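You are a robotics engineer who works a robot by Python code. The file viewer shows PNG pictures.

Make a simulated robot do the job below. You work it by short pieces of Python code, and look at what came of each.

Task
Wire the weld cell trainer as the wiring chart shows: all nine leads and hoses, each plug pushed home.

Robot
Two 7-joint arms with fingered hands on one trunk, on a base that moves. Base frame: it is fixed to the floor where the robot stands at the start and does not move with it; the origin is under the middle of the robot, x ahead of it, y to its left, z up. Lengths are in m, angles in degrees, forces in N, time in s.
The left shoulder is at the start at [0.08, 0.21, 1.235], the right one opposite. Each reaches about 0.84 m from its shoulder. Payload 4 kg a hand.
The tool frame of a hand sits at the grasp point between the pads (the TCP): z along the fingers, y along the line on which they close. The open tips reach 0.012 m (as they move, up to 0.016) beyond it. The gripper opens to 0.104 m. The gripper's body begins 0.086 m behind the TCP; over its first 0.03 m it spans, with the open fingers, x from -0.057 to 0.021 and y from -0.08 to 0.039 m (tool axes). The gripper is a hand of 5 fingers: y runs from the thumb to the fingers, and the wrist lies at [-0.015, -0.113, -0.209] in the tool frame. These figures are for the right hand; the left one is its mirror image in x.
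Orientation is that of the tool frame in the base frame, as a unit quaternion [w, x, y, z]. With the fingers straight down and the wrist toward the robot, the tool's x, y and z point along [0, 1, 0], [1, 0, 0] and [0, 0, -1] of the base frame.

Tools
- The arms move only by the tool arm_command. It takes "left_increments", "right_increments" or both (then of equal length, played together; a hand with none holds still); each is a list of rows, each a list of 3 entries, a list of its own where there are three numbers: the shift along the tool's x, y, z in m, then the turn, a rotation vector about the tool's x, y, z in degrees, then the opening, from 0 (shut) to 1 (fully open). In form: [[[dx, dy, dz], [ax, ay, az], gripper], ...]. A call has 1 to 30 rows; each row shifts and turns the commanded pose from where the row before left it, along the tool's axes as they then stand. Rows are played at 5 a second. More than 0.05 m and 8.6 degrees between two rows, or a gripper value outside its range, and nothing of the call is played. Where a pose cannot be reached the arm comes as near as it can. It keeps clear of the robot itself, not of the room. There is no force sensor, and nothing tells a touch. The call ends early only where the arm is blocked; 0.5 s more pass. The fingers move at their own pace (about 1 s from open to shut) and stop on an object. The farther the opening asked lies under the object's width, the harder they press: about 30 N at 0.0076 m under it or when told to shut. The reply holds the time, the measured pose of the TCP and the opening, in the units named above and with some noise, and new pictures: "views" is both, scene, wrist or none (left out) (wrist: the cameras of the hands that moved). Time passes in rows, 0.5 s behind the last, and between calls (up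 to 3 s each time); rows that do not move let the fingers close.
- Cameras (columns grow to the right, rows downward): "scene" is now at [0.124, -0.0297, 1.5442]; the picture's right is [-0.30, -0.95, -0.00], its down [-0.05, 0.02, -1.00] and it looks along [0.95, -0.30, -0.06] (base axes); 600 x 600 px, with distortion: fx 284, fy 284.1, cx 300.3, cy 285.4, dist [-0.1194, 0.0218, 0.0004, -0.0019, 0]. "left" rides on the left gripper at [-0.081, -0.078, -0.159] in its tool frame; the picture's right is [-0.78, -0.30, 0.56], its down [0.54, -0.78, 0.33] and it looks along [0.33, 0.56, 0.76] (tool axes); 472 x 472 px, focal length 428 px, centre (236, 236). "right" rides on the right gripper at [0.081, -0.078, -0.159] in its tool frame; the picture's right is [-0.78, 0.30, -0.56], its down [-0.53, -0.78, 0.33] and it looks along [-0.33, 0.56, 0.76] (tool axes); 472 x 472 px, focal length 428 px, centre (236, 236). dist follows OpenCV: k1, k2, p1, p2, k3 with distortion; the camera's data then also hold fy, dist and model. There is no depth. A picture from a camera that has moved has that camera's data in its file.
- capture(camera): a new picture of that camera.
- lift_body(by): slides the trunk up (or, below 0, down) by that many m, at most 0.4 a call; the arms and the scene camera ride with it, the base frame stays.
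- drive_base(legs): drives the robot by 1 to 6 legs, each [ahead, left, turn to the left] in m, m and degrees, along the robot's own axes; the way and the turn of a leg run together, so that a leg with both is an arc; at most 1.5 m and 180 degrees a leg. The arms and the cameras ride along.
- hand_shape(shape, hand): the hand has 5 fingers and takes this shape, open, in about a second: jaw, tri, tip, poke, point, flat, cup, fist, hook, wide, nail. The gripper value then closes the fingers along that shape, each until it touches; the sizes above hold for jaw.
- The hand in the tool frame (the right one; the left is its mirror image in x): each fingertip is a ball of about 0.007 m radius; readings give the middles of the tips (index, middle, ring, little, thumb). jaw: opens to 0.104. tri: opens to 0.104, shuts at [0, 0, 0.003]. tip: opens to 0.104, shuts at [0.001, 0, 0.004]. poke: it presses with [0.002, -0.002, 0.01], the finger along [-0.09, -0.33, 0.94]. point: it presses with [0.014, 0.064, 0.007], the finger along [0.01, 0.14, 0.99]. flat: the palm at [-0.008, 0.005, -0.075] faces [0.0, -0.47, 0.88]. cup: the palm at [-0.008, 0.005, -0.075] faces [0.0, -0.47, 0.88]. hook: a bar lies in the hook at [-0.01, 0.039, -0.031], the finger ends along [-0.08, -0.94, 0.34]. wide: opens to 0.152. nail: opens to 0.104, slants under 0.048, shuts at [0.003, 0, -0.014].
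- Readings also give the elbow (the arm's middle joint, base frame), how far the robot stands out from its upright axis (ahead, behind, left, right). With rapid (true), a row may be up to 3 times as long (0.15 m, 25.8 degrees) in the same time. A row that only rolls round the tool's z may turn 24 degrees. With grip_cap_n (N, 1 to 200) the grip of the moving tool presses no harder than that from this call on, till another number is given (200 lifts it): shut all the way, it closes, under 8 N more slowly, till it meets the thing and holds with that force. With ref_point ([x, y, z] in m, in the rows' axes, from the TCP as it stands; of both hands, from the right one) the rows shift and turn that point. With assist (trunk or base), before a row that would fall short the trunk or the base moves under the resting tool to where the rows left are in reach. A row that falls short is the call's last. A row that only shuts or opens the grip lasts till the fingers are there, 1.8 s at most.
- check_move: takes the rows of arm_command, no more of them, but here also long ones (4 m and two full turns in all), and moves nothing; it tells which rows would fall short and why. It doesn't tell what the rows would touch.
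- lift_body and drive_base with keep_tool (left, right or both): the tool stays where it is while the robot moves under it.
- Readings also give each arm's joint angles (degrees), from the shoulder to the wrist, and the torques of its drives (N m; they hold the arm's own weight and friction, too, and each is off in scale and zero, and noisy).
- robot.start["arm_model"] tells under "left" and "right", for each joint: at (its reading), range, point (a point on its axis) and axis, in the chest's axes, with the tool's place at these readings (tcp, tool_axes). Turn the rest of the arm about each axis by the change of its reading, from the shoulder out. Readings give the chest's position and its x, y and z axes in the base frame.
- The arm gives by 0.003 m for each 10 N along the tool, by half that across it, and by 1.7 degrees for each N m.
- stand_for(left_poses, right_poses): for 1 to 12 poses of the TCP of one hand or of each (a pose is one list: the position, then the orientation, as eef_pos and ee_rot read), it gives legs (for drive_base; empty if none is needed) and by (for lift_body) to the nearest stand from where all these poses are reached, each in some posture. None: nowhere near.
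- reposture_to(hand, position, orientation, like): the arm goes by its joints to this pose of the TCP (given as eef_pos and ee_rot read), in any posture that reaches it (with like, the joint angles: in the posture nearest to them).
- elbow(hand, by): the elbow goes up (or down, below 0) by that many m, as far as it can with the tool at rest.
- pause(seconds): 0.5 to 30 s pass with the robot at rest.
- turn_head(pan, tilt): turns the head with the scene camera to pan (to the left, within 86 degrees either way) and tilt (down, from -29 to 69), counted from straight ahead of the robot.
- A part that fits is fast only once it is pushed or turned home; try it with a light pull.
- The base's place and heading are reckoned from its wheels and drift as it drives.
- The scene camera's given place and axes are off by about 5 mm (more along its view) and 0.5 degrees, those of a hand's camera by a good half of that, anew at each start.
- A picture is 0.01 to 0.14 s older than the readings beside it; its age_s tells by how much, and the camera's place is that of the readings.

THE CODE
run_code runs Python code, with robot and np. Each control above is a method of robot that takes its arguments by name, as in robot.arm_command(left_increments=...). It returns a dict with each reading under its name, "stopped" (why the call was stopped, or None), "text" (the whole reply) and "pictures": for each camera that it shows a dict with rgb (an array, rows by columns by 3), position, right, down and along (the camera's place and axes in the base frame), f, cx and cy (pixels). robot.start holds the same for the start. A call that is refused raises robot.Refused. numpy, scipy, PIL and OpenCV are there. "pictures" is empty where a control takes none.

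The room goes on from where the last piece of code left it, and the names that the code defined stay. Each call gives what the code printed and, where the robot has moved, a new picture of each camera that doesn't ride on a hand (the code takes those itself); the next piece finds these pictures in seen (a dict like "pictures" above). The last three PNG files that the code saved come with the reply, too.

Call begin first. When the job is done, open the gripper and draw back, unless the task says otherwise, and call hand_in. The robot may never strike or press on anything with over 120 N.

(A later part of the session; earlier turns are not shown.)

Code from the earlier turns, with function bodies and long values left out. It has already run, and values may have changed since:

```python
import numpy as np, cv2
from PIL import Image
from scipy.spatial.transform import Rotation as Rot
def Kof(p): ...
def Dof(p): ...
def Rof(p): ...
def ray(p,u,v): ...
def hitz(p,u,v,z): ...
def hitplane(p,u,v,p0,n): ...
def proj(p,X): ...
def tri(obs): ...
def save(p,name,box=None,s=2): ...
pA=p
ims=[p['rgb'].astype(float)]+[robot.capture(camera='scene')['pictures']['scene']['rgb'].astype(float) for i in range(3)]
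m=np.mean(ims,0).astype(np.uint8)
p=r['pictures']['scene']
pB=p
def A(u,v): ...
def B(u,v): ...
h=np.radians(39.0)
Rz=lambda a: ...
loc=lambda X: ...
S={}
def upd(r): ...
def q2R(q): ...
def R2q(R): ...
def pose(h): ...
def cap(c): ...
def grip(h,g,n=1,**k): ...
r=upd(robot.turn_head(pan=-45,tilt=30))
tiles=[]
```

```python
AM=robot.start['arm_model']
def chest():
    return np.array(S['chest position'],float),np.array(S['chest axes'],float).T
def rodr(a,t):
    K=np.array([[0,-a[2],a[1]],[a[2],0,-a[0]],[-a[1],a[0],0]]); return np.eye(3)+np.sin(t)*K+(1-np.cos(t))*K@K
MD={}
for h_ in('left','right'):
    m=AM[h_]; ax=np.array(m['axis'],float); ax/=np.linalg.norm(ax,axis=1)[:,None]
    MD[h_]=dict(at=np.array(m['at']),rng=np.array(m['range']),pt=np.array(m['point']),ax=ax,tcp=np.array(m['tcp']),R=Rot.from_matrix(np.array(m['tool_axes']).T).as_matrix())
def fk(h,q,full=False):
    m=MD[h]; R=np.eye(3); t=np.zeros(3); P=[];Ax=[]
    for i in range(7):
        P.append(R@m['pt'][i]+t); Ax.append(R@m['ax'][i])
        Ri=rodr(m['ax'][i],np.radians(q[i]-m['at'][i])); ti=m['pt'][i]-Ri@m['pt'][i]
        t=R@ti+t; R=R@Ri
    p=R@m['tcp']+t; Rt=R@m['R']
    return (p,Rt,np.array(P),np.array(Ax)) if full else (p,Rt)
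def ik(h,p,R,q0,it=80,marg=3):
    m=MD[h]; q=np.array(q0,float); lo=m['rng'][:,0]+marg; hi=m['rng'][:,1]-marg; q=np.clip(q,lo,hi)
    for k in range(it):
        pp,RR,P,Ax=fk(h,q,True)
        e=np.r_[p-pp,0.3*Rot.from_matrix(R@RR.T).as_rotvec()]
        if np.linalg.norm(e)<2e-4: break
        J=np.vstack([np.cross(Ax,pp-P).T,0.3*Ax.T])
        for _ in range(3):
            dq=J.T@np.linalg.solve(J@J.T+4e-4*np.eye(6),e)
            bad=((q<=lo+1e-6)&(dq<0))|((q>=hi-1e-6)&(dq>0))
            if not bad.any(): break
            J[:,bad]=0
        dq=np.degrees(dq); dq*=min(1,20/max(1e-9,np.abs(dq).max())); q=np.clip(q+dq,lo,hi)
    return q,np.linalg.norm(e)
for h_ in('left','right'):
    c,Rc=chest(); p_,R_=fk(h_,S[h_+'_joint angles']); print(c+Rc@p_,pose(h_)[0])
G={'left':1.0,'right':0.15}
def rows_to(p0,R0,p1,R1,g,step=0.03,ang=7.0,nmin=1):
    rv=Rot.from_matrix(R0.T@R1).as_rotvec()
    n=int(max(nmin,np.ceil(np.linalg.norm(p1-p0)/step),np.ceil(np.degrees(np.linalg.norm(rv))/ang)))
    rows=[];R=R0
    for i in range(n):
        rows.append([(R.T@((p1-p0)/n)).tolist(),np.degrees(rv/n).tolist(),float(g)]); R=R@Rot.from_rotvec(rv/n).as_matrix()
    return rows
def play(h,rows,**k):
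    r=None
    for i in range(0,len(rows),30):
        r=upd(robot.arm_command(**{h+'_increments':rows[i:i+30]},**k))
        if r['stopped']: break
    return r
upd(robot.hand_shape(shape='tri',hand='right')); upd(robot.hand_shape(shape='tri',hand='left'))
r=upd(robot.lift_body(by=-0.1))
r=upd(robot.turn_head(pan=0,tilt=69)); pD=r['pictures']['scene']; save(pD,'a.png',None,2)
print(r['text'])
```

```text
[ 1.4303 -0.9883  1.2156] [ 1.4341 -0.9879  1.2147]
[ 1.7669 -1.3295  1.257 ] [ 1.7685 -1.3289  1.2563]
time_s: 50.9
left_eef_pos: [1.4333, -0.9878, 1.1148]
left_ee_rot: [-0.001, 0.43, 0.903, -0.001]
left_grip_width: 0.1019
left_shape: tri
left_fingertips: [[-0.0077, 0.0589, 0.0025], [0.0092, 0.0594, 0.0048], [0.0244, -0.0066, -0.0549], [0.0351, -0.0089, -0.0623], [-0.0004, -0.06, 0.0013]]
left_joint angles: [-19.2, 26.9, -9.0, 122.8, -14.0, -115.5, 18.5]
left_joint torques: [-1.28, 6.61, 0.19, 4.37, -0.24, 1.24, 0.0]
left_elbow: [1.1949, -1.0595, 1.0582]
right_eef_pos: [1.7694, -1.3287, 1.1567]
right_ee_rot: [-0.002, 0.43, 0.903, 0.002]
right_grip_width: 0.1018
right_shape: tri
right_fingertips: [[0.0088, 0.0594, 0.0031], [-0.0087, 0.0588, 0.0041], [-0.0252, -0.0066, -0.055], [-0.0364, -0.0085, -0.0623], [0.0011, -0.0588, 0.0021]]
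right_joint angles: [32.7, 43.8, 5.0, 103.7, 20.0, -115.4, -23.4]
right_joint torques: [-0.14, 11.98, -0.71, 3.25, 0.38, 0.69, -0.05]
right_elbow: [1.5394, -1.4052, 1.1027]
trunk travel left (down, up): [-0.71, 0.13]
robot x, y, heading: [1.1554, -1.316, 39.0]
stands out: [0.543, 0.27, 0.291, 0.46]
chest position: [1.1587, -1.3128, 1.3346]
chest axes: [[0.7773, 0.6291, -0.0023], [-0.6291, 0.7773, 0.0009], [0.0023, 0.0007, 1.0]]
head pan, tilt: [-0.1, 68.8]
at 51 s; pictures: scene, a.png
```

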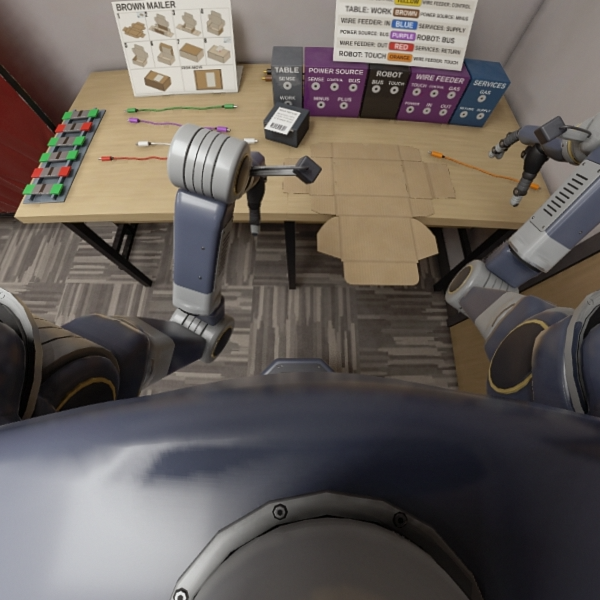

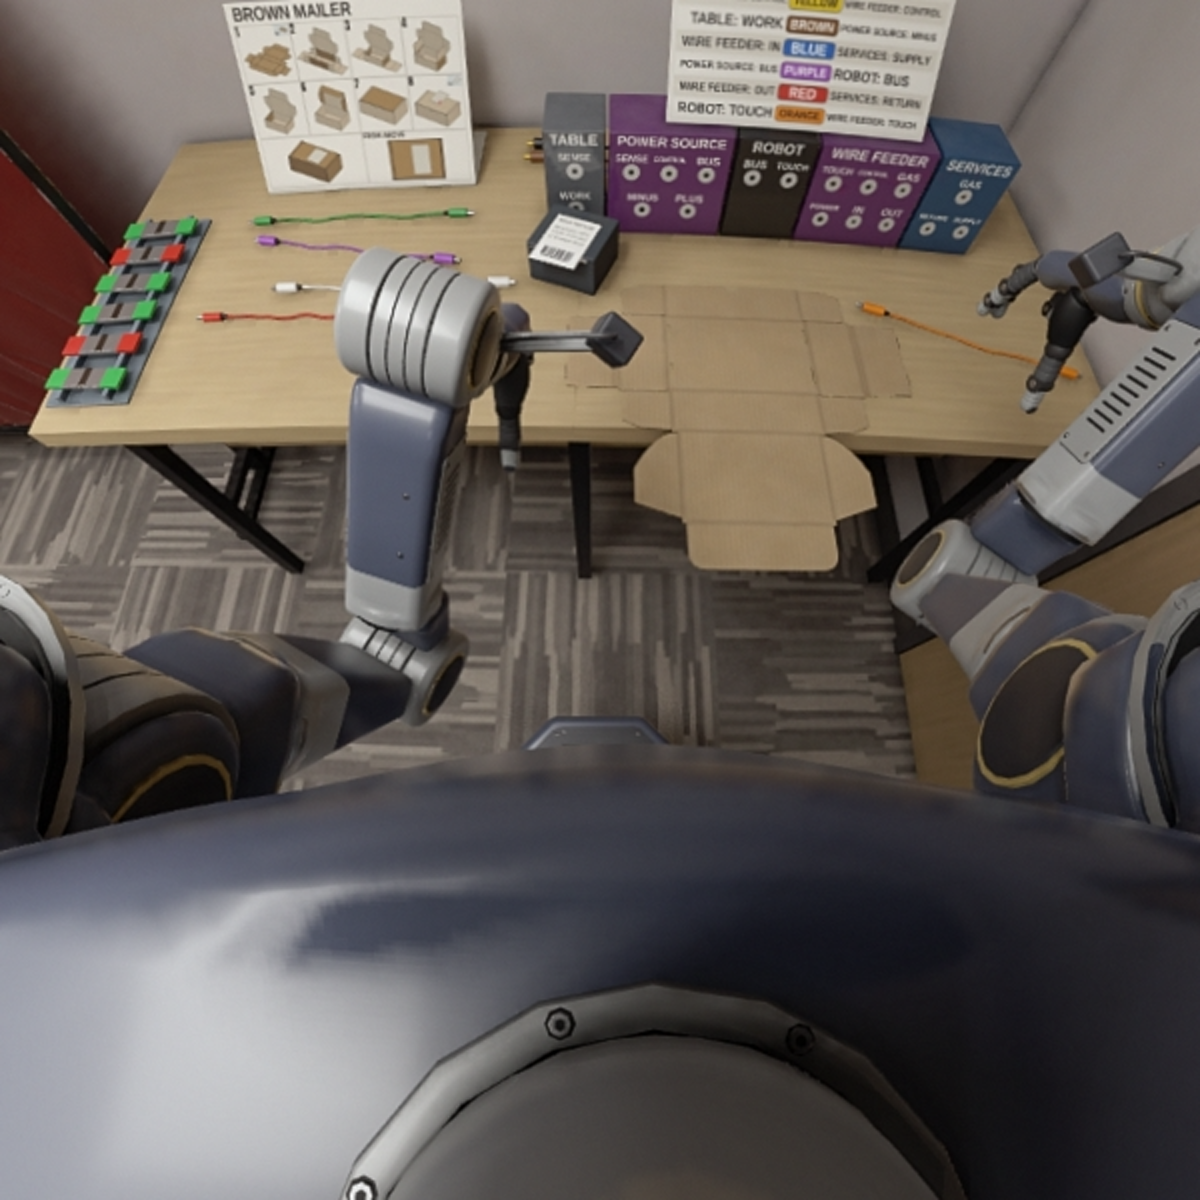

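```python
def D(u,v): return (pD,(u+.5)/2-.5,(v+.5)/2-.5)
X,e=tri([(pB,275,587),D(553,717)]);print(loc(X),e)
X,e=tri([(pB,322,587),D(638,717)]);print(loc(X),e)
print(loc(pB['position']),loc(pD['position']))
for n,b in [('fl',(28,434)),('f mid',(580,428)),('f r',(1040,443)),('bl',(180,143)),('back',(510,128)),('br',(1010,195)),('card1',(695,568)),('card2',(835,568)),('card3',(634,470)),('card4',(876,505)),('card5',(622,286)),('card6',(838,295)),('card7',(566,385)),('card8',(912,397)),('box',(593,293)),('box',(529,275)),('box',(618,255)),('sign',(268,193)),('sign',(476,184)),('sign',(488,132)),('green',(264,220)),('green',(459,213)),('red',(213,317)),('orange',(873,309)),('orange',(1070,373)),('brown',(537,158)),('yel',(540,143))]:
    print(n,loc(hitz(*D(*b),0.852)))
for n,b in [('leg',(584,577)),('legl',(300,572)),('legr',(872,582)),('door',(897,650)),('door',(917,780))]:
    print(n,loc(hitz(*D(*b),0.)))
```

```text
[0.2063 0.0757 0.5769] [array([-1.8,  1.1]), array([ 1.5, -0.7])]
[ 0.2169 -0.07    0.4589] [array([-0.2, -0.1]), array([0.2, 0. ])]
[ 0.1268 -0.0005  1.6912] [ 0.0925 -0.0004  1.546 ]
fl [0.607  0.9503 0.852 ]
f mid [0.584  0.0299 0.852 ]
f r [ 0.5745 -0.6934  0.852 ]
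bl [1.3907 0.9378 0.852 ]
back [1.3582 0.1873 0.852 ]
br [ 1.1982 -0.8574  0.852 ]
card1 [ 0.3638 -0.1241  0.852 ]
card2 [ 0.3635 -0.3143  0.852 ]
card3 [ 0.5126 -0.0472  0.852 ]
card4 [ 0.4592 -0.3907  0.852 ]
card5 [ 0.8752 -0.0372  0.852 ]
card6 [ 0.8676 -0.4097  0.852 ]
card7 [0.6632 0.0522 0.852 ]
card8 [ 0.6522 -0.4909  0.852 ]
box [0.8584 0.0117 0.852 ]
box [0.9033 0.1214 0.852 ]
box [ 0.9527 -0.0318  0.852 ]
sign [1.1762 0.6656 0.852 ]
sign [1.164  0.2391 0.852 ]
sign [1.3453 0.2326 0.852 ]
green [1.0907 0.6496 0.852 ]
green [1.0761 0.2621 0.852 ]
red [0.8372 0.6751 0.852 ]
orange [ 0.8383 -0.4667  0.852 ]
orange [ 0.7213 -0.8052  0.852 ]
brown [1.2459 0.1247 0.852 ]
yel [1.2993 0.1213 0.852 ]
leg [0.6695 0.0495 0.    ]
legl [0.6873 0.9056 0.    ]
legr [ 0.6511 -0.8086  0.    ]
door [ 0.4434 -0.8497  0.    ]
door [ 0.0849 -0.849   0.    ]
at 51 s; pictures: none, as the robot has not moved
```

```python
WF=dict(o=np.array([1.1554,-1.316,0])+Rz(np.radians(39))@np.array([1.005,0,0]),a=np.radians(37.9))
def W2B(p): return WF['o']+Rz(WF['a'])@np.array(p,float)
def B2W(p): return Rz(-WF['a'])@(np.array(p,float)-WF['o'])
def RW2B(R): return Rz(WF['a'])@R
def RB2W(R): return Rz(-WF['a'])@R
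def wpose(h):
    p,R=pose(h); return B2W(p),RB2W(R)
def wbase():
    x,y,a=S['robot x, y, heading']; p=B2W([x,y,0]); return np.array([p[0],p[1],a-np.degrees(WF['a'])])
def wpic(p):
    q=dict(p); q['position']=B2W(p['position'])
    for k in('right','down','along'): q[k]=Rz(-WF['a'])@np.array(p[k])
    return q
def wcap(c): return wpic(cap(c))
def leg_to(fr,to):
    d=Rz(-np.radians(fr[2]))@np.array([to[0]-fr[0],to[1]-fr[1],0]); return [float(d[0]),float(d[1]),float(to[2]-fr[2])]
def drive(*tos,**k):
    for to in tos:
        fr=wbase(); l=leg_to(fr,to); legs=[]
        if abs(l[2])>3 and np.hypot(l[0],l[1])>0.005: legs=[[l[0],l[1],0],[0,0,l[2]]]
        else: legs=[l]
        r=upd(robot.drive_base(legs=legs,**k))
        if r['stopped']: break
    print('base',wbase()); return wpic(r['pictures']['scene'])
def look(X):
    b=wbase(); d=Rz(-np.radians(b[2]))@(np.array(X,float)-np.array([b[0],b[1],S['chest position'][2]+0.27]))
    pan=np.degrees(np.arctan2(d[1],d[0]-0.03)); tilt=np.degrees(np.arctan2(-d[2],np.hypot(d[0],d[1])-0.1))
    r=upd(robot.turn_head(pan=float(np.clip(pan,-85,85)),tilt=float(np.clip(tilt,-28,68)))); return wpic(r['pictures']['scene'])
print(wbase())
upd(robot.lift_body(by=0.12))
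drive([-1.0,0.6,0],[-0.76,0.6,0])
pE=look([0.1,0.1,0.9]); save(pE,'a.png',(100,130,500,430),3)
```

```text
[-1.0048 -0.0193  1.1   ]
base [-0.763   0.5973 -0.1   ]
at 60 s; pictures: scene, a.png
```

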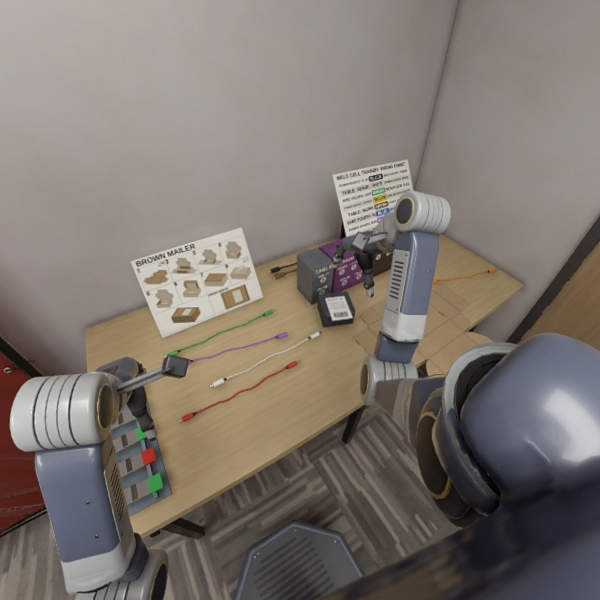

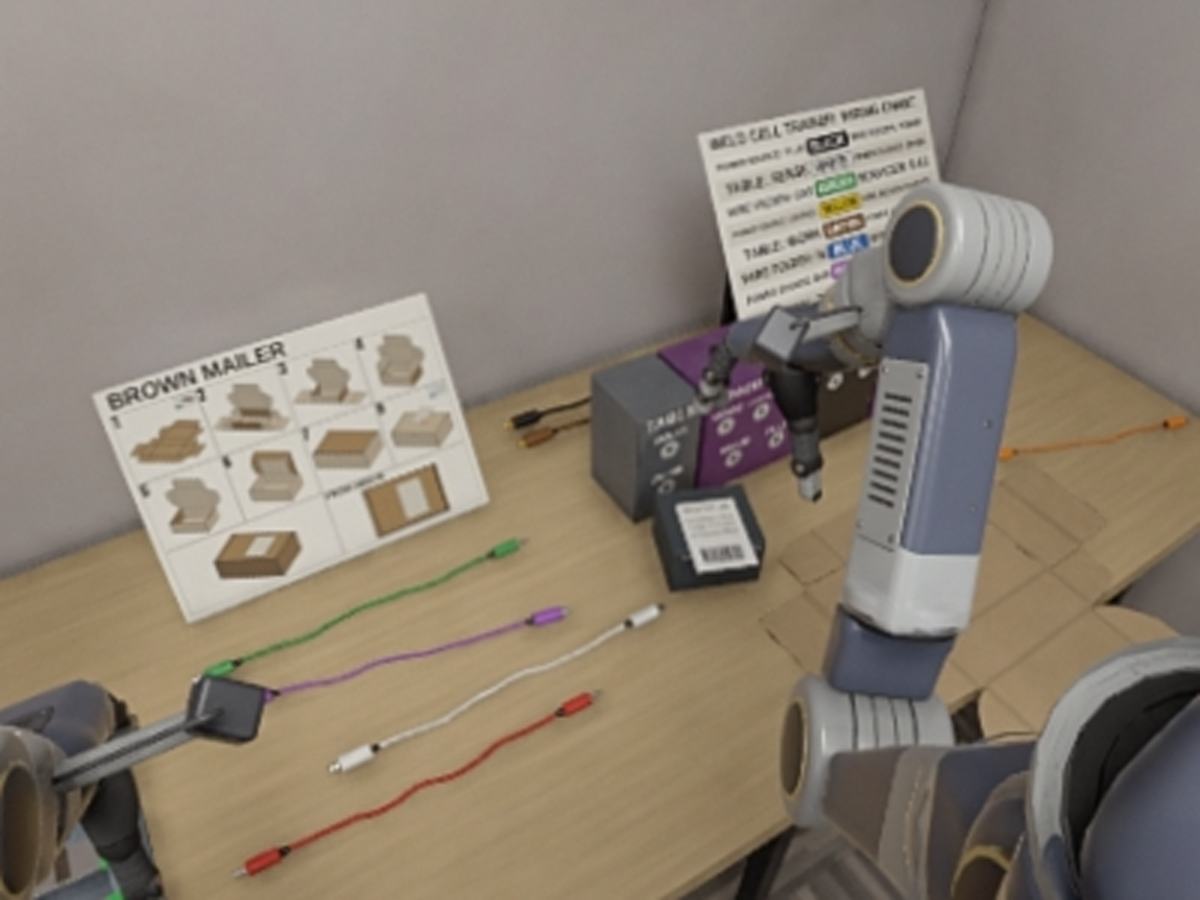

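```python
TZ=0.85
def hand_sph(h,gap=0.03):
    y=gap/2+0.007
    L=[(0.009,y,0.003,0.0075),(-0.009,y,0.004,0.0075),(0,-y,0.003,0.0075),
       (0.009,y+0.012,-0.02,0.010),(-0.009,y+0.012,-0.02,0.010),(0,-y-0.01,-0.022,0.011),
       (0.009,y*.5+0.026,-0.045,0.011),(-0.009,y*.5+0.026,-0.045,0.011),(0,-y*.5-0.03,-0.05,0.016),
       (-0.028,0.012,-0.045,0.012),(-0.043,0.008,-0.052,0.012),(-0.028,0.03,-0.06,0.012),(-0.045,0.025,-0.068,0.012),
       (0.006,0.024,-0.085,0.017),(-0.02,0.024,-0.085,0.017),(-0.042,0.02,-0.088,0.016),(0,-0.045,-0.085,0.022),
       (0.0,-0.01,-0.11,0.024),(-0.035,-0.01,-0.11,0.024),(-0.015,-0.05,-0.13,0.035),(-0.015,-0.08,-0.17,0.038),
       (0.081,-0.078,-0.159,0.024),(0.04,-0.09,-0.18,0.015),(-0.015,-0.113,-0.209,0.058)]
    L=np.array(L)
    if h=='left': L[:,0]*=-1
    return L
def box(c,hs,R=np.eye(3)): return (np.array(c,float),np.array(hs,float),R)
Ry=lambda a:np.array([[np.cos(a),0,np.sin(a)],[0,1,0],[-np.sin(a),0,np.cos(a)]])
Rx=lambda a:np.array([[1,0,0],[0,np.cos(a),-np.sin(a)],[0,np.sin(a),np.cos(a)]])
OBS=dict(table=box([-0.03,0.05,0.83],[0.39,0.9,0.02]),wall=box([0.47,0,1],[0.1,3,2]),rwall=box([0,-0.97,1],[3,0.1,2]),
  trainer=box([0.06,-0.305,0.945],[0.06,0.385,0.095]),
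  chart=box([0.105,-0.307,1.167],[0.005,0.212,0.15],Ry(np.radians(28))),post=box([0.15,-0.307,1.05],[0.025,0.19,0.2]),
  sign=box([0.25,0.455,0.97],[0.10,0.22,0.12]),blk=box([-0.075,0.043,0.885],[0.058,0.058,0.036],Rz(np.radians(-23))),
  card=box([-0.53,-0.23,0.852],[0.115,0.18,0.003]))
def sdf(b,P):
    q=np.abs((P-b[0])@b[2])-b[1]; return np.linalg.norm(np.maximum(q,0),axis=1)+np.minimum(q.max(1),0)
def chestW(st=None):
    if st is None:
        c,Rc=chest(); return B2W(c),RB2W(Rc)
    R=Rz(np.radians(st[2])); return np.array([st[0],st[1],st[3]])+R@np.array([0.005,-0.003,0]),R
def arm_sph(h,q,st=None,gap=0.03):
    c,Rc=chestW(st); p,R,P,Ax=fk(h,q,True); H=hand_sph(h,gap)
    pts=[p+H[:,:3]@R.T]; rad=[H[:,3]]
    for a,b,r in((P[1],P[3],0.06),(P[3],P[5],0.052)):
        pts.append(a+np.linspace(0.2,1,5)[:,None]*(b-a)); rad.append(np.full(5,r))
    return c+np.vstack(pts)@Rc.T,np.concatenate(rad)
def clear(h,q,st=None,skip=(),gap=0.03,tips=True):
    P,r=arm_sph(h,q,st,gap)
    if not tips: P=P[3:];r=r[3:]
    o={k:(sdf(b,P)-r) for k,b in OBS.items() if k not in skip}
    k=min(o,key=lambda k:o[k].min()); return round(float(o[k].min()),3),k,int(o[k].argmin())+(0 if tips else 3)
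rng=np.random.default_rng(0)
def wik(h,p,R,q0=None,st=None,**k):
    c,Rc=chestW(st); return ik(h,Rc.T@(np.array(p)-c),Rc.T@R,S[h+'_joint angles'] if q0 is None else q0,**k)
def margin(h,q):
    m=MD[h]['rng']; return float(np.minimum(q-m[:,0],m[:,1]-q).min())
CAM={'right':(np.array([0.081,-0.078,-0.159]),np.array([[-0.78,0.30,-0.56],[-0.53,-0.78,0.33],[-0.33,0.56,0.76]]).T),
     'left':(np.array([-0.081,-0.078,-0.159]),np.array([[-0.78,-0.30,0.56],[0.54,-0.78,0.33],[0.33,0.56,0.76]]).T)}
for h_ in('left','right'):
    pc=cap(h_); p_,R_=pose(h_); CAM[h_]=(R_.T@(pc['position']-p_),Rot.from_matrix(R_.T@Rof(pc)).as_matrix()); print(CAM[h_],{k:v for k,v in pc.items() if k!='rgb'})
def cam_pose(h,cp,at,roll):
    z=np.array(at,float)-cp; z/=np.linalg.norm(z); x=np.cross(z,[0,0,1.]); x/=np.linalg.norm(x); y=np.cross(z,x)
    Rc=np.array([x,y,z]).T@Rz(np.radians(roll)); R=Rc@CAM[h][1].T; return np.array(cp)-R@CAM[h][0],R
def best_view(h,cp,at,st=None,n=3):
    out=[];q0=np.array(S[h+'_joint angles'])
    for roll in range(-180,180,15):
        p,R=cam_pose(h,np.array(cp,float),at,roll); q,e=wik(h,p,R,st=st)
        if e<1e-3: out.append((np.abs(q-q0).sum(),roll,q.round(0),clear(h,q,st),p,R))
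    out.sort(key=lambda t:t[0])
    for o in out[:n]: print(o[:4])
    return out
b=wbase()
o=best_view('left',[b[0]+0.2,b[1]+0.55,1.25],[b[0]+0.1,b[1],0.85])
print(S['left_joint angles'],S['chest position'])
```

```text
(array([-0.0811, -0.0785, -0.1593]), array([[-0.7763,  0.5343,  0.3345],
       [-0.2963, -0.7777,  0.5545],
       [ 0.5564,  0.3313,  0.762 ]])) {'position': array([ 1.2426, -0.4747,  1.3958]), 'right': array([ 0.2391, -0.7949, -0.5575]), 'down': array([-0.9427, -0.0523, -0.3296]), 'along': array([ 0.2329,  0.6044, -0.7619]), 'f': 427.7, 'cx': 236.0, 'cy': 236.0, 'age_s': 0.033}
(array([ 0.079 , -0.0768, -0.1612]), array([[-0.7764, -0.5336, -0.3355],
       [ 0.2955, -0.7783,  0.5539],
       [-0.5567,  0.3309,  0.762 ]])) {'position': array([ 1.4737, -0.6967,  1.4376]), 'right': array([ 0.7103, -0.4329,  0.555 ]), 'down': array([-0.2887, -0.8983, -0.3311]), 'along': array([ 0.642,  0.075, -0.763]), 'f': 427.7, 'cx': 236.0, 'cy': 236.0, 'age_s': 0.042}
(np.float64(307.0634300916414), 135, array([  19.,   72.,   99.,  105.,  -95., -112.,   31.]), (0.322, 'table', 0))
(np.float64(309.4670228990166), 150, array([  24.,   74.,  101.,  103.,  -95., -112.,   14.]), (0.326, 'table', 0))
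(np.float64(339.66852959857), 165, array([  30.,   75.,  104.,  100.,  -96., -112.,   -1.]), (0.329, 'table', 0))
[-19.0, 26.8, -9.3, 123.1, -14.0, -115.7, 18.6] [0.9737, -0.682, 1.4553]
at 60 s; pictures: none, as the robot has not moved
```

```python
def repost(h,p,R,q=None):
    k=dict(hand=h,position=W2B(p).tolist(),orientation=R2q(RW2B(R)))
    if q is not None: k['like']=[float(x) for x in q]
    return upd(robot.reposture_to(**k))
def mv(h,p=None,R=None,g=None,step=0.03,ang=7.0,nmin=1,**k):
    p0,R0=wpose(h)
    p=p0 if p is None else np.array(p,float); R=R0 if R is None else R
    if g is not None: G[h]=g
    r=play(h,rows_to(p0,R0,p,R,G[h],step,ang,nmin),**k)
    p1,R1=wpose(h); e=np.linalg.norm(p1-p); ea=np.degrees(Rot.from_matrix(R1.T@R).magnitude())
    if e>0.004 or ea>1.5: print('mv err',h,p1-p,round(ea,1))
    return r
G={'left':1.0,'right':1.0}
HOME={h_:np.array(S[h_+'_joint angles']) for h_ in('left','right')}
r=repost('left',o[0][4],o[0][5],o[0][2]); print(r['text'])
pF=wcap('left'); save(pF,'a.png',None,2)
```

```text
time_s: 64.8
left_eef_pos: [0.8896, -0.2604, 1.1567]
left_ee_rot: [-0.135, 0.771, -0.44, 0.44]
left_grip_width: 0.1019
left_shape: tri
left_fingertips: [[-0.0077, 0.0589, 0.0025], [0.0092, 0.0594, 0.0048], [0.0244, -0.0066, -0.0549], [0.0351, -0.0089, -0.0623], [-0.0004, -0.06, 0.0013]]
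left_joint angles: [19.8, 76.4, 102.2, 105.2, -97.9, -107.5, 31.2]
left_joint torques: [-0.81, 8.37, -4.02, 2.33, -0.64, -0.6, 0.03]
left_elbow: [1.0778, -0.2336, 1.3918]
right_eef_pos: [1.5818, -0.7109, 1.2761]
right_ee_rot: [-0.001, 0.44, 0.898, 0.0]
right_grip_width: 0.1018
right_shape: tri
right_fingertips: [[0.0088, 0.0594, 0.0031], [-0.0087, 0.0588, 0.0041], [-0.0252, -0.0066, -0.055], [-0.0364, -0.0085, -0.0623], [0.0011, -0.0588, 0.0021]]
right_joint angles: [32.6, 43.5, 5.2, 103.8, 19.9, -115.3, -23.6]
right_joint torques: [-0.02, 11.54, -0.78, 3.38, 0.35, 0.76, -0.07]
right_elbow: [1.3554, -0.7812, 1.2267]
trunk travel left (down, up): [-0.829, 0.011]
robot x, y, heading: [0.9676, -0.6808, 37.8]
stands out: [0.543, 0.27, 0.576, 0.459]
chest position: [0.9743, -0.6803, 1.4564]
chest axes: [[0.7914, 0.6114, -0.0022], [-0.6114, 0.7914, -0.0001], [0.0017, 0.0015, 1.0]]
head pan, tilt: [-30.6, 42.6]
at 65 s; pictures: scene, a.png
```

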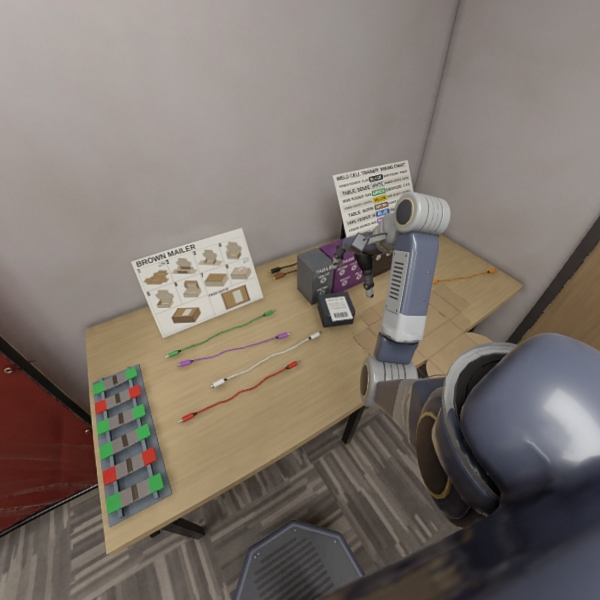

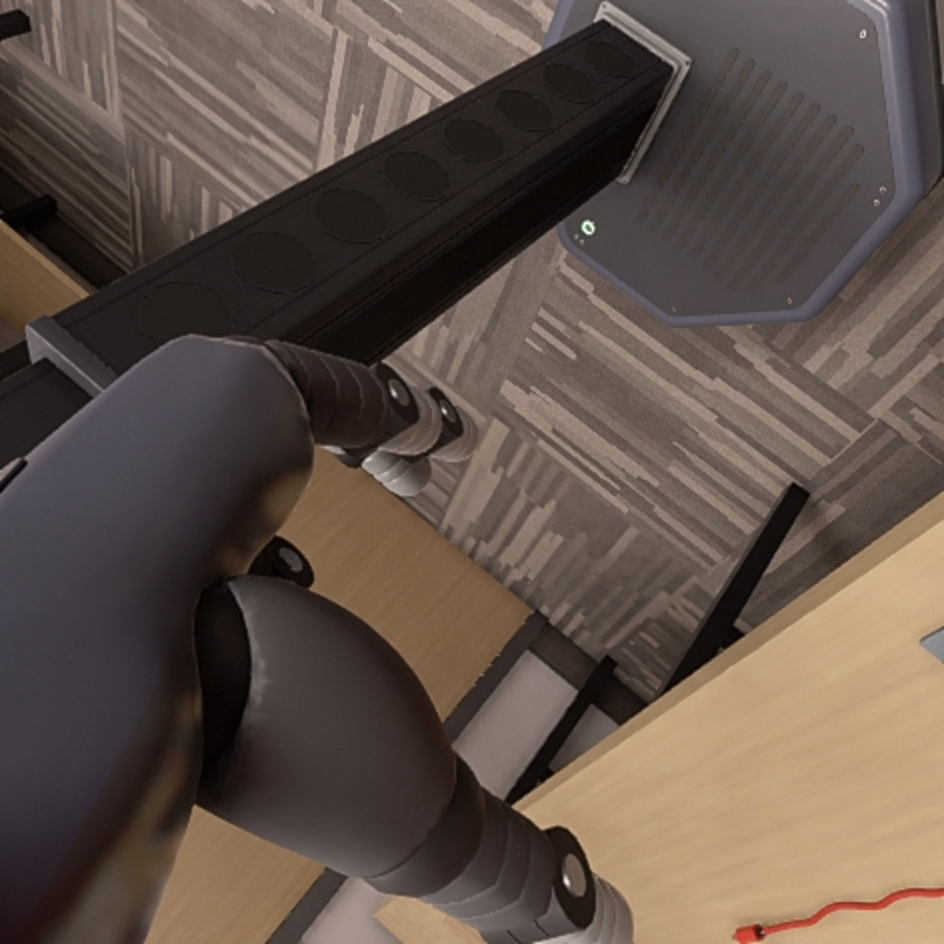

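```python
b=wbase()
for z in (0.15,0.2,0.25,0.3):
    print(z,[ (hitz(pF,u/2,v/2,z)-[b[0],b[1],0])[:2] for u,v in [(622,180),(690,60),(603,5),(805,315),(915,190),(675,322),(560,235)]])
    print('   ',[ (hitz(pE,u,v,z)-[b[0],b[1],0])[:2] for u,v in [(250,552),(294,520),(338,533)]])
for u,v in [(30,320),(110,375),(390,355)]:
    print(hitplane(pF,u/2,v/2,[0,b[1]+0.06,0],[0,1,0])-[b[0],b[1],0])
o=best_view('left',[b[0]+0.1,b[1]+0.45,1.05],[-0.1,0.4,0.3])
```

```text
0.15 [array([-0.0839, -0.1587]), array([-0.0774,  0.0364]), array([-0.2158,  0.0315]), array([ 0.2431, -0.1621]), array([0.2445, 0.0599]), array([ 0.0984, -0.3052]), array([-0.133 , -0.3032])]
    [array([0.2362, 0.1185]), array([ 0.2457, -0.1004]), array([ 0.1028, -0.2388])]
0.2 [array([-0.0709, -0.1265]), array([-0.0647,  0.0598]), array([-0.1969,  0.055 ]), array([ 0.2412, -0.1297]), array([0.2425, 0.0822]), array([ 0.1031, -0.2663]), array([-0.1178, -0.2644])]
    [array([0.2321, 0.1131]), array([ 0.2413, -0.0988]), array([ 0.103 , -0.2327])]
0.25 [array([-0.058 , -0.0943]), array([-0.0521,  0.0831]), array([-0.178 ,  0.0786]), array([ 0.2392, -0.0974]), array([0.2405, 0.1045]), array([ 0.1077, -0.2275]), array([-0.1027, -0.2257])]
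    [array([0.228 , 0.1077]), array([ 0.2369, -0.0971]), array([ 0.1032, -0.2266])]
0.3 [array([-0.0451, -0.0621]), array([-0.0395,  0.1065]), array([-0.1591,  0.1022]), array([ 0.2373, -0.065 ]), array([0.2385, 0.1268]), array([ 0.1124, -0.1886]), array([-0.0875, -0.1869])]
    [array([0.2239, 0.1023]), array([ 0.2325, -0.0954]), array([ 0.1034, -0.2204])]
[-0.1789  0.06    1.0271]
[-0.1112  0.06    1.0193]
[-0.      0.06    0.8552]
(np.float64(157.28794621531878), 165, array([ 22.,  51., 144.,  97., -36., -92.,  29.]), (0.144, 'table', 0))
(np.float64(161.57203435419558), 150, array([ 21.,  56., 144.,  99., -42., -85.,  45.]), (0.141, 'table', 1))
(np.float64(172.70221839763428), 135, array([ 21.,  61., 143.,  98., -49., -80.,  64.]), (0.137, 'table', 1))
at 65 s; pictures: none, as the robot has not moved
```

```python
p0=wpic(dict(position=np.array([0.123,-0.0341,1.5076]),right=np.array([-0.3435,-0.9391,0]),down=np.array([-0.3979,0.1456,-0.9058]),along=np.array([0.8507,-0.3112,-0.4237]),f=284.,fy=284.1,cx=300.3,cy=285.4,dist=pE['dist']))
print('leg',hitz(p0,435*.6,752*.6,0),hitz(p0,553*.6,612*.6,0),hitz(p0,440*.6,560*.6,0.85))
for Y in (0.86,0.9,0.94): print(hitplane(p0,378*.6,650*.6,[0,Y,0],[0,1,0]))
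r=repost('left',o[0][4],o[0][5],o[0][2])
pG=wcap('left'); save(pG,'a.png',None,2)
```

```text
leg [-0.3132  0.8954  0.    ] [-0.3317  0.0409  0.    ] [-0.416   0.9128  0.85  ]
[-0.0677  0.86    0.3173]
[-0.118   0.9     0.3795]
[-0.1683  0.94    0.4416]
at 67 s; pictures: scene, a.png
```

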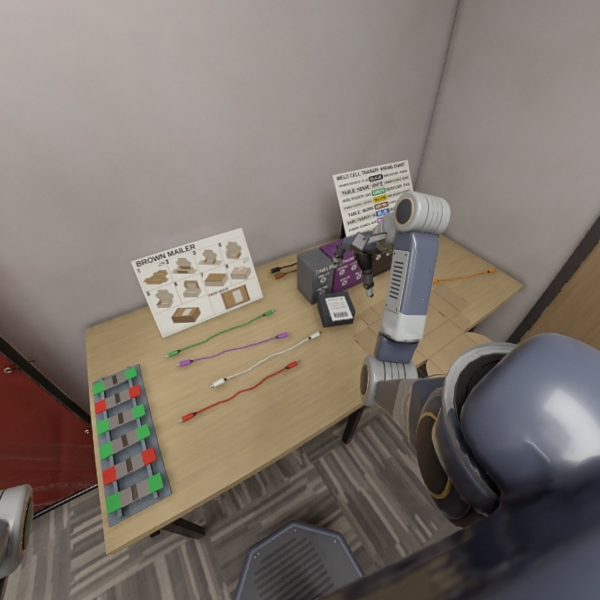

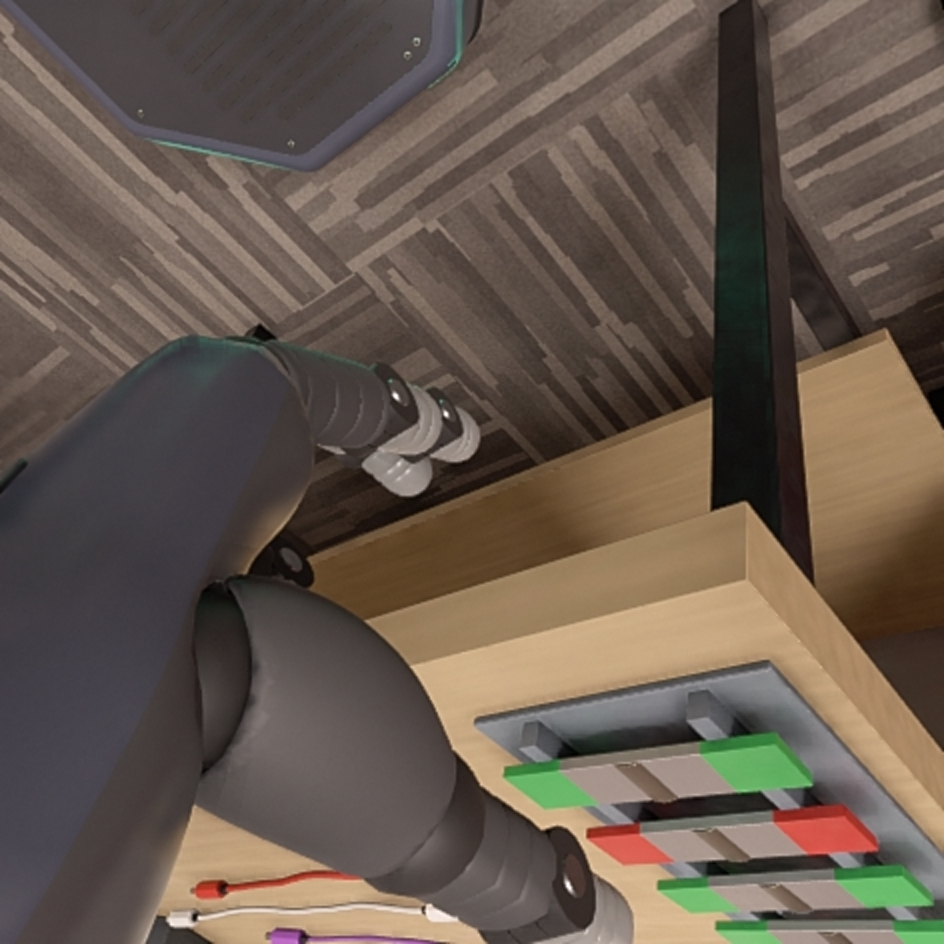

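```python
b=wbase()
o=best_view('left',[b[0]+0.25,b[1]+0.55,1.2],[b[0]+0.0,b[1],1.25])
r=repost('left',o[0][4],o[0][5],o[0][2])
pH=wcap('left'); save(pH,'a.png',None,2)
```

```text
(np.float64(258.98340122052645), 135, array([  43.,  102.,  142.,   78., -156., -112.,   55.]), (0.388, 'table', 21))
(np.float64(269.6494582860819), 120, array([  39.,  101.,  141.,   78., -157., -112.,   69.]), (0.388, 'table', 21))
(np.float64(285.4917770942961), 105, array([  36.,  101.,  144.,   77., -160., -112.,   85.]), (0.38, 'table', 2))
at 70 s; pictures: scene, a.png
```

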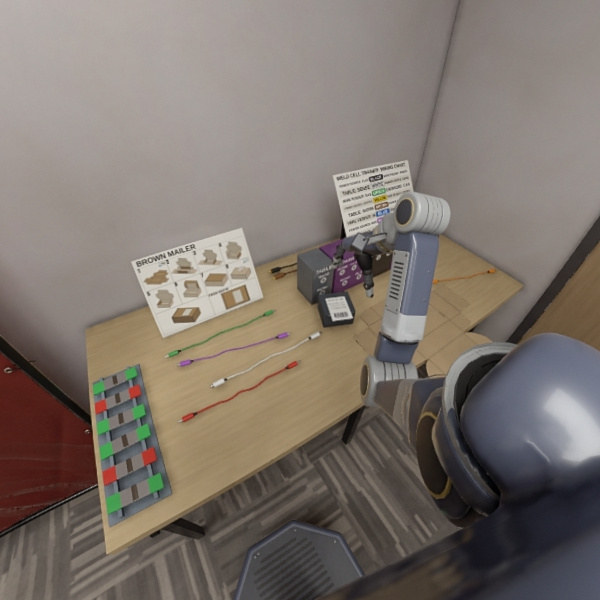

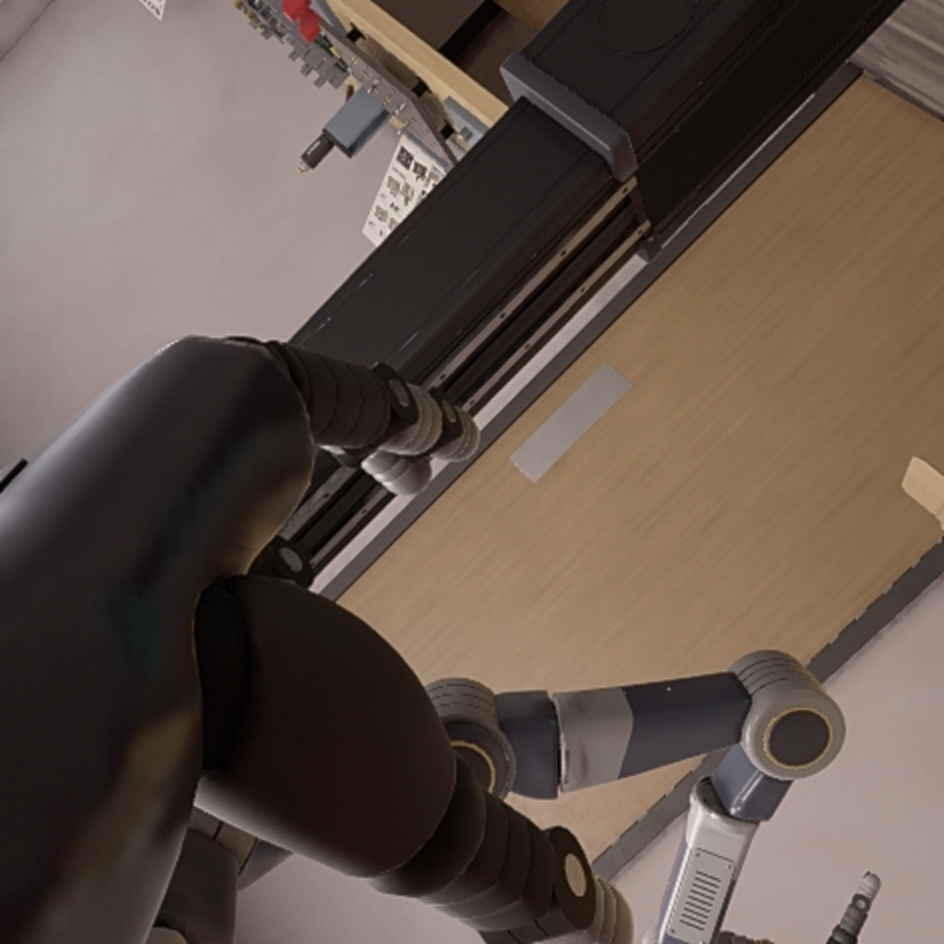

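```python
def fkW(h,q,st=None):
    c,Rc=chestW(st); p,R=fk(h,q); return c+Rc@p,Rc@R
RD=np.array([[0,1,0],[1,0,0],[0,0,-1.]])
QPARK={'left':np.array([10,30,0,115,0,-112,0.]),'right':np.array([10,30,0,115,0,-112,0.])}
for h_ in('left','right'):
    p_,R_=fk(h_,QPARK[h_]); print(p_,R_)
def park(h):
    p,R=fkW(h,QPARK[h]); repost(h,p,R,QPARK[h]); print(h,S[h+'_joint angles'],wpose(h)[0])
park('left');park('right')
drive([-0.76,0.43,0],[-0.47,0.43,0])
pE=look([0.15,0.0,0.9]); save(pE,'a.png',(100,130,500,430),3)
```

```text
[ 0.4614  0.2634 -0.2283] [[-0.1737  0.9826 -0.0664]
 [ 0.9848  0.1732 -0.0129]
 [-0.0012 -0.0676 -0.9977]]
[ 0.4614 -0.2615 -0.2278] [[ 0.1736  0.9826 -0.0664]
 [ 0.9848 -0.1733  0.0112]
 [-0.0005 -0.0673 -0.9977]]
left [-39.5, 52.4, 64.6, 115.7, -36.5, -100.3, -38.2] [-0.2959  0.8567  1.2269]
right [11.4, 29.8, -1.2, 115.7, 0.8, -112.2, 0.4] [-0.2978  0.3293  1.2255]
base [-0.4715  0.4325  0.2   ]
at 82 s; pictures: scene, a.png
```

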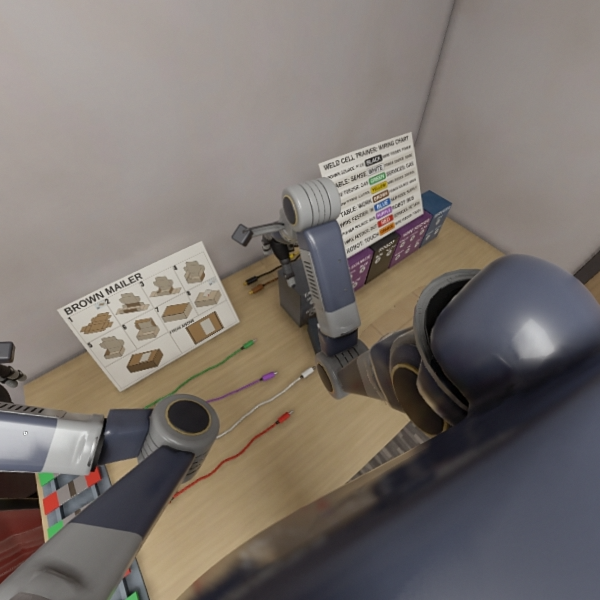

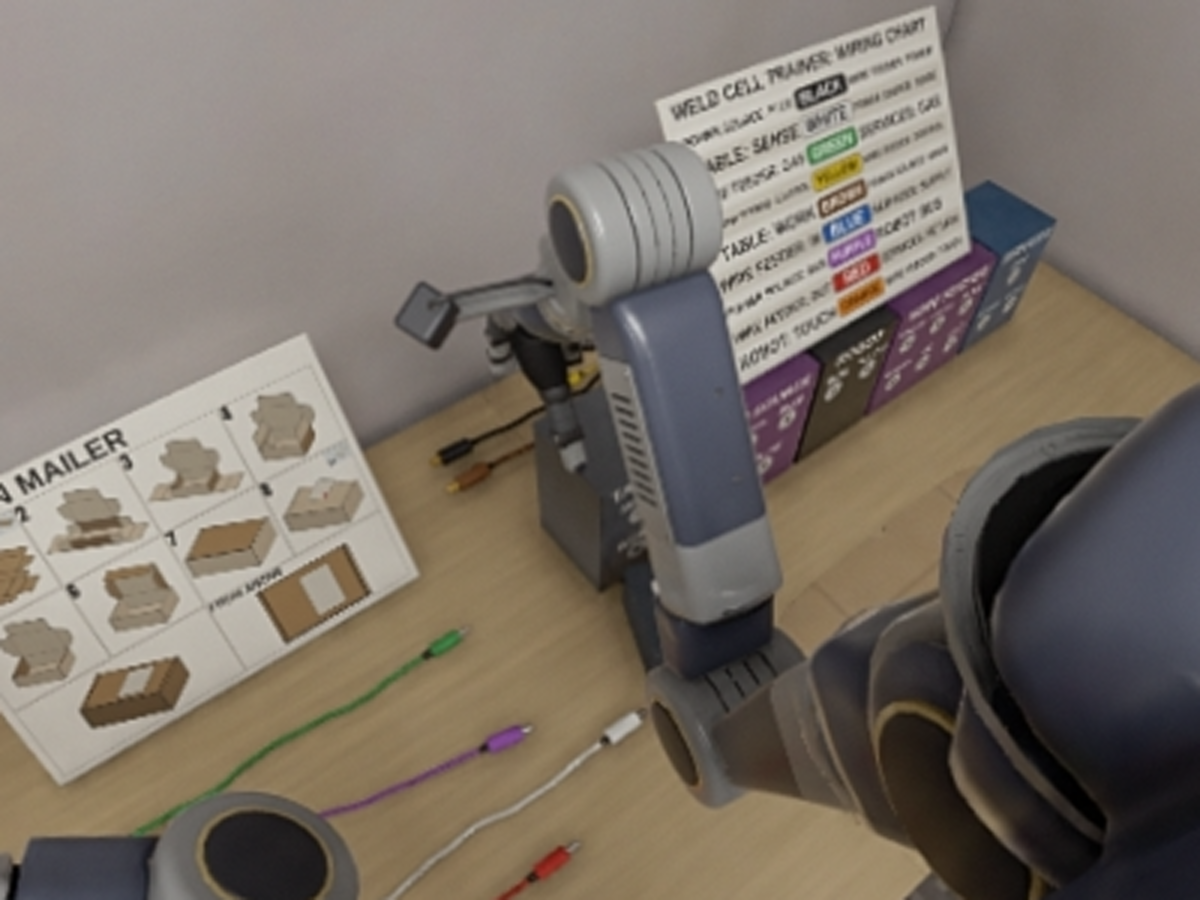

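```python
print(S['left_joint angles'],S['left_elbow'])
pI=wcap('right'); save(pI,'a.png',None,2)
o=best_view('right',[0.15,0.2,1.3],[0.27,-0.15,0.85],n=8)
o2=best_view('left',[0.15,0.2,1.3],[0.27,-0.15,0.85],n=8)
```

```text
[-39.6, 52.3, 64.6, 115.7, -36.5, -100.2, -38.1] [1.4637, -0.4439, 1.2636]
(np.float64(127.46788092085477), -90, array([ 13.,  54.,  -5.,  55., -10., -87.,   1.]), (0.104, 'trainer', 2))
(np.float64(128.23385584932117), -75, array([ 11.,  48.,  -2.,  63., -14., -84.,  14.]), (0.097, 'trainer', 2))
(np.float64(142.20700886838776), -60, array([  9.,  43.,   0.,  69., -18., -80.,  28.]), (0.093, 'trainer', 2))
(np.float64(153.837207156881), -105, array([ 13.,  60.,  -9.,  45.,  -8., -89., -11.]), (0.107, 'trainer', 0))
(np.float64(164.45563499324498), -45, array([  6.,  38.,   2.,  73., -23., -76.,  45.]), (0.093, 'trainer', 2))
(np.float64(185.9919518741363), -120, array([ 13.,  68., -12.,  32.,  -5., -88., -22.]), (0.11, 'trainer', 0))
(np.float64(193.14173174222537), -30, array([  2.,  35.,   3.,  74., -29., -72.,  63.]), (0.093, 'trainer', 1))
(np.float64(227.1855983142955), -15, array([ -1.,  34.,   5.,  73., -37., -70.,  82.]), (0.094, 'trainer', 1))
at 82 s; pictures: a.png
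```

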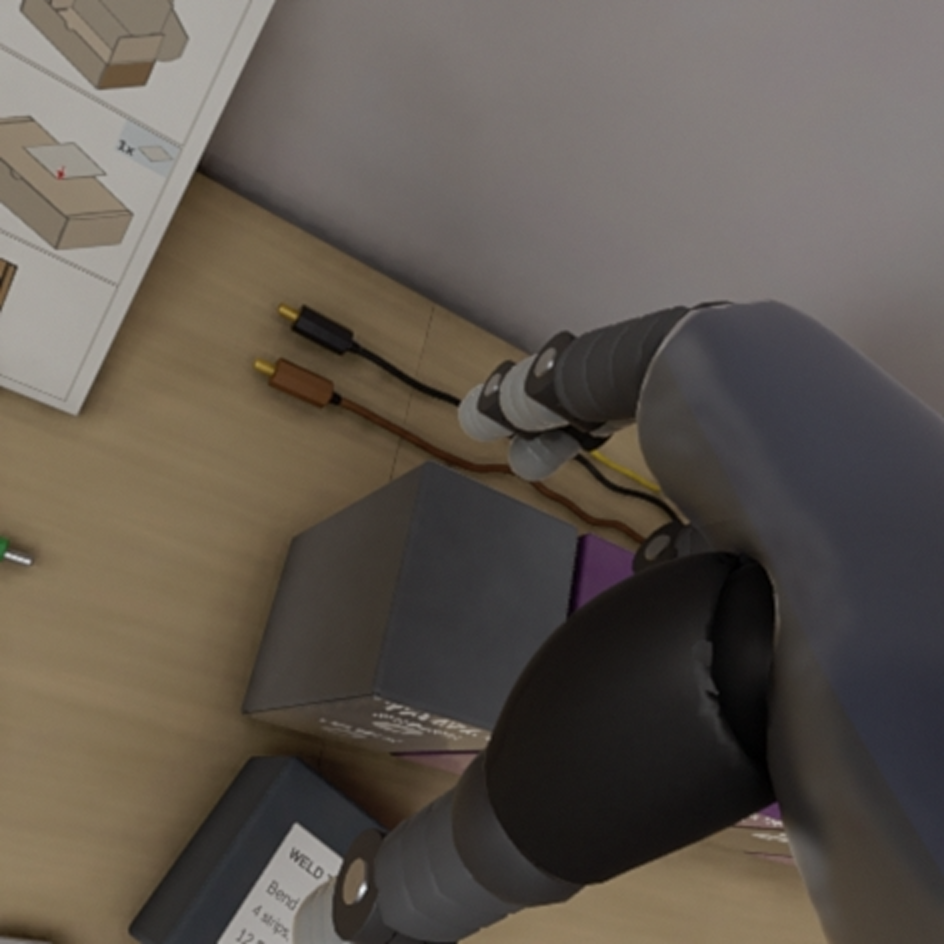

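```python
def pathchk(h,wps,st=None,q0=None,skip=(),gap=0.03,tips=True,verbose=True,start=None):
    q=np.array(S[h+'_joint angles'] if q0 is None else q0,float)
    p0,R0=fkW(h,q,st) if start is None else start; worst=(9,);emax=0;mm=99
    for p1,R1 in wps:
        p1=np.array(p1,float); rv=Rot.from_matrix(R0.T@R1).as_rotvec()
        n=int(max(1,np.ceil(np.linalg.norm(p1-p0)/0.02),np.ceil(np.degrees(np.linalg.norm(rv))/6)))
        for i in range(1,n+1):
            q,e=wik(h,p0+(p1-p0)*i/n,R0@Rot.from_rotvec(rv*i/n).as_matrix(),q,st,marg=1,it=30); emax=max(emax,e)
            c=clear(h,q,st,skip,gap,tips); mm=min(mm,margin(h,q))
            if c[0]<worst[0]: worst=c
        p0,R0=p1,R1
    if verbose: print('path',h,'err',round(emax,4),'clear',worst,'margin',round(mm),'q',q.round(0))
    return emax,worst,q
def cam_pose2(h,cp,at,roll,px=(150,190)):
    z=np.array(at,float)-cp; z/=np.linalg.norm(z); x=np.cross(z,[0,0,1.]); x/=np.linalg.norm(x); y=np.cross(z,x)
    u=px[0] if h=='right' else 472-px[0]
    d=np.array([(u-236)/428,(px[1]-236)/428,1]); d/=np.linalg.norm(d)
    Ro=Rot.align_vectors([[0,0,1]],[d])[0].as_matrix()
    Rc=np.array([x,y,z]).T@Rz(np.radians(roll))@Ro; R=Rc@CAM[h][1].T; return np.array(cp)-R@CAM[h][0],R
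for roll in (-120,-90,-60):
    p_,R_=cam_pose2('right',np.array([0.2,0.2,1.3]),[0.27,-0.15,0.85],roll); print(p_); pathchk('right',[(p_,R_)])
p_,R_=cam_pose2('right',np.array([0.2,0.2,1.3]),[0.27,-0.15,0.85],-90)
e,w,q=pathchk('right',[(p_,R_)])
if e<0.002 and w[0]>0.04:
    mv('right',p_,R_,g=0.3)
    pJ=wcap('right'); save(pJ,'a.png',None,2); print(S['right_joint angles'])
```

```text
[0.1992 0.0388 1.1898]
path right err 0.0001 clear (0.091, 'wall', 14) margin 3 q [  8.  83. -16.   5. -14. -76. -10.]
[0.1728 0.0524 1.1751]
path right err 0.0001 clear (0.111, 'chart', 12) margin 4 q [ 10.  63. -10.  41. -22. -87.  14.]
[0.1596 0.0754 1.1552]
path right err 0.0001 clear (0.108, 'trainer', 2) margin 5 q [  7.  52.  -4.  56. -30. -89.  42.]
path right err 0.0001 clear (0.111, 'chart', 12) margin 4 q [ 10.  63. -10.  41. -22. -87.  14.]
[10.3, 62.7, -9.4, 41.8, -22.2, -87.9, 13.8]
at 84 s; pictures: scene, a.png
```

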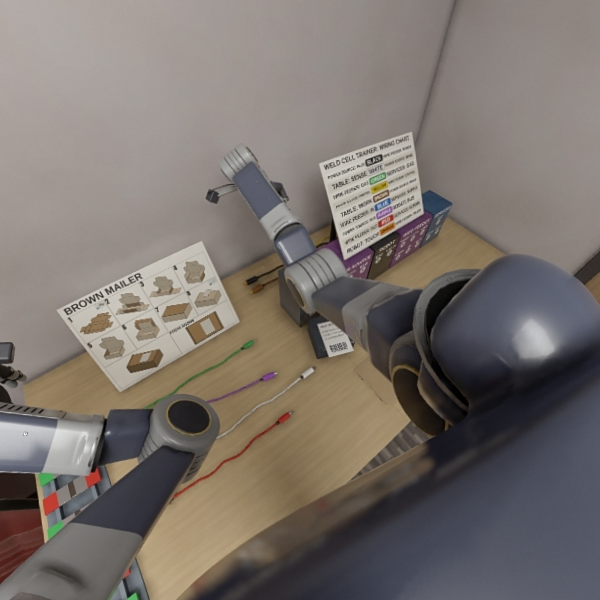

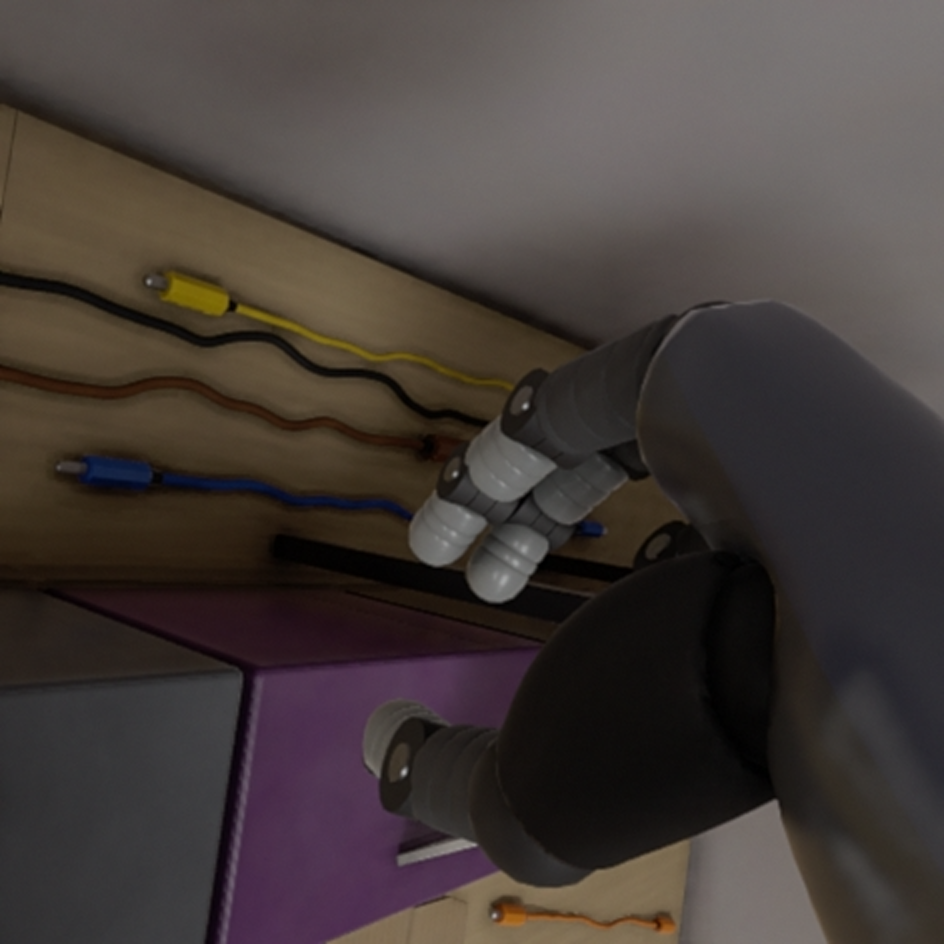

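```python
def goview(h,cp,at,roll,px=(150,190),minc=0.03,g=None,skip=()):
    p_,R_=cam_pose2(h,np.array(cp,float),at,roll,px)
    e,w,q=pathchk(h,[(p_,R_)],skip=skip)
    if e<0.002 and w[0]>minc:
        mv(h,p_,R_,g=g); return wcap(h)
    print('NOT MOVED')
pK=goview('right',[0.17,0.13,1.25],[0.25,0.03,0.85],-90,(130,230)); save(pK,'a.png',None,2)
pL=goview('right',[0.12,0.26,1.22],[0.25,0.05,0.85],-90,(130,200)); save(pL,'b.png',None,2)
```

```text
path right err 0.0001 clear (0.068, 'trainer', 2) margin 8 q [ 18.  72.   0.  10.   1. -63. -25.]
path right err 0.0001 clear (0.049, 'trainer', 2) margin 24 q [  7.  44.  -9.  59. -17. -79.   0.]
at 87 s; pictures: scene, a.png, b.png
```

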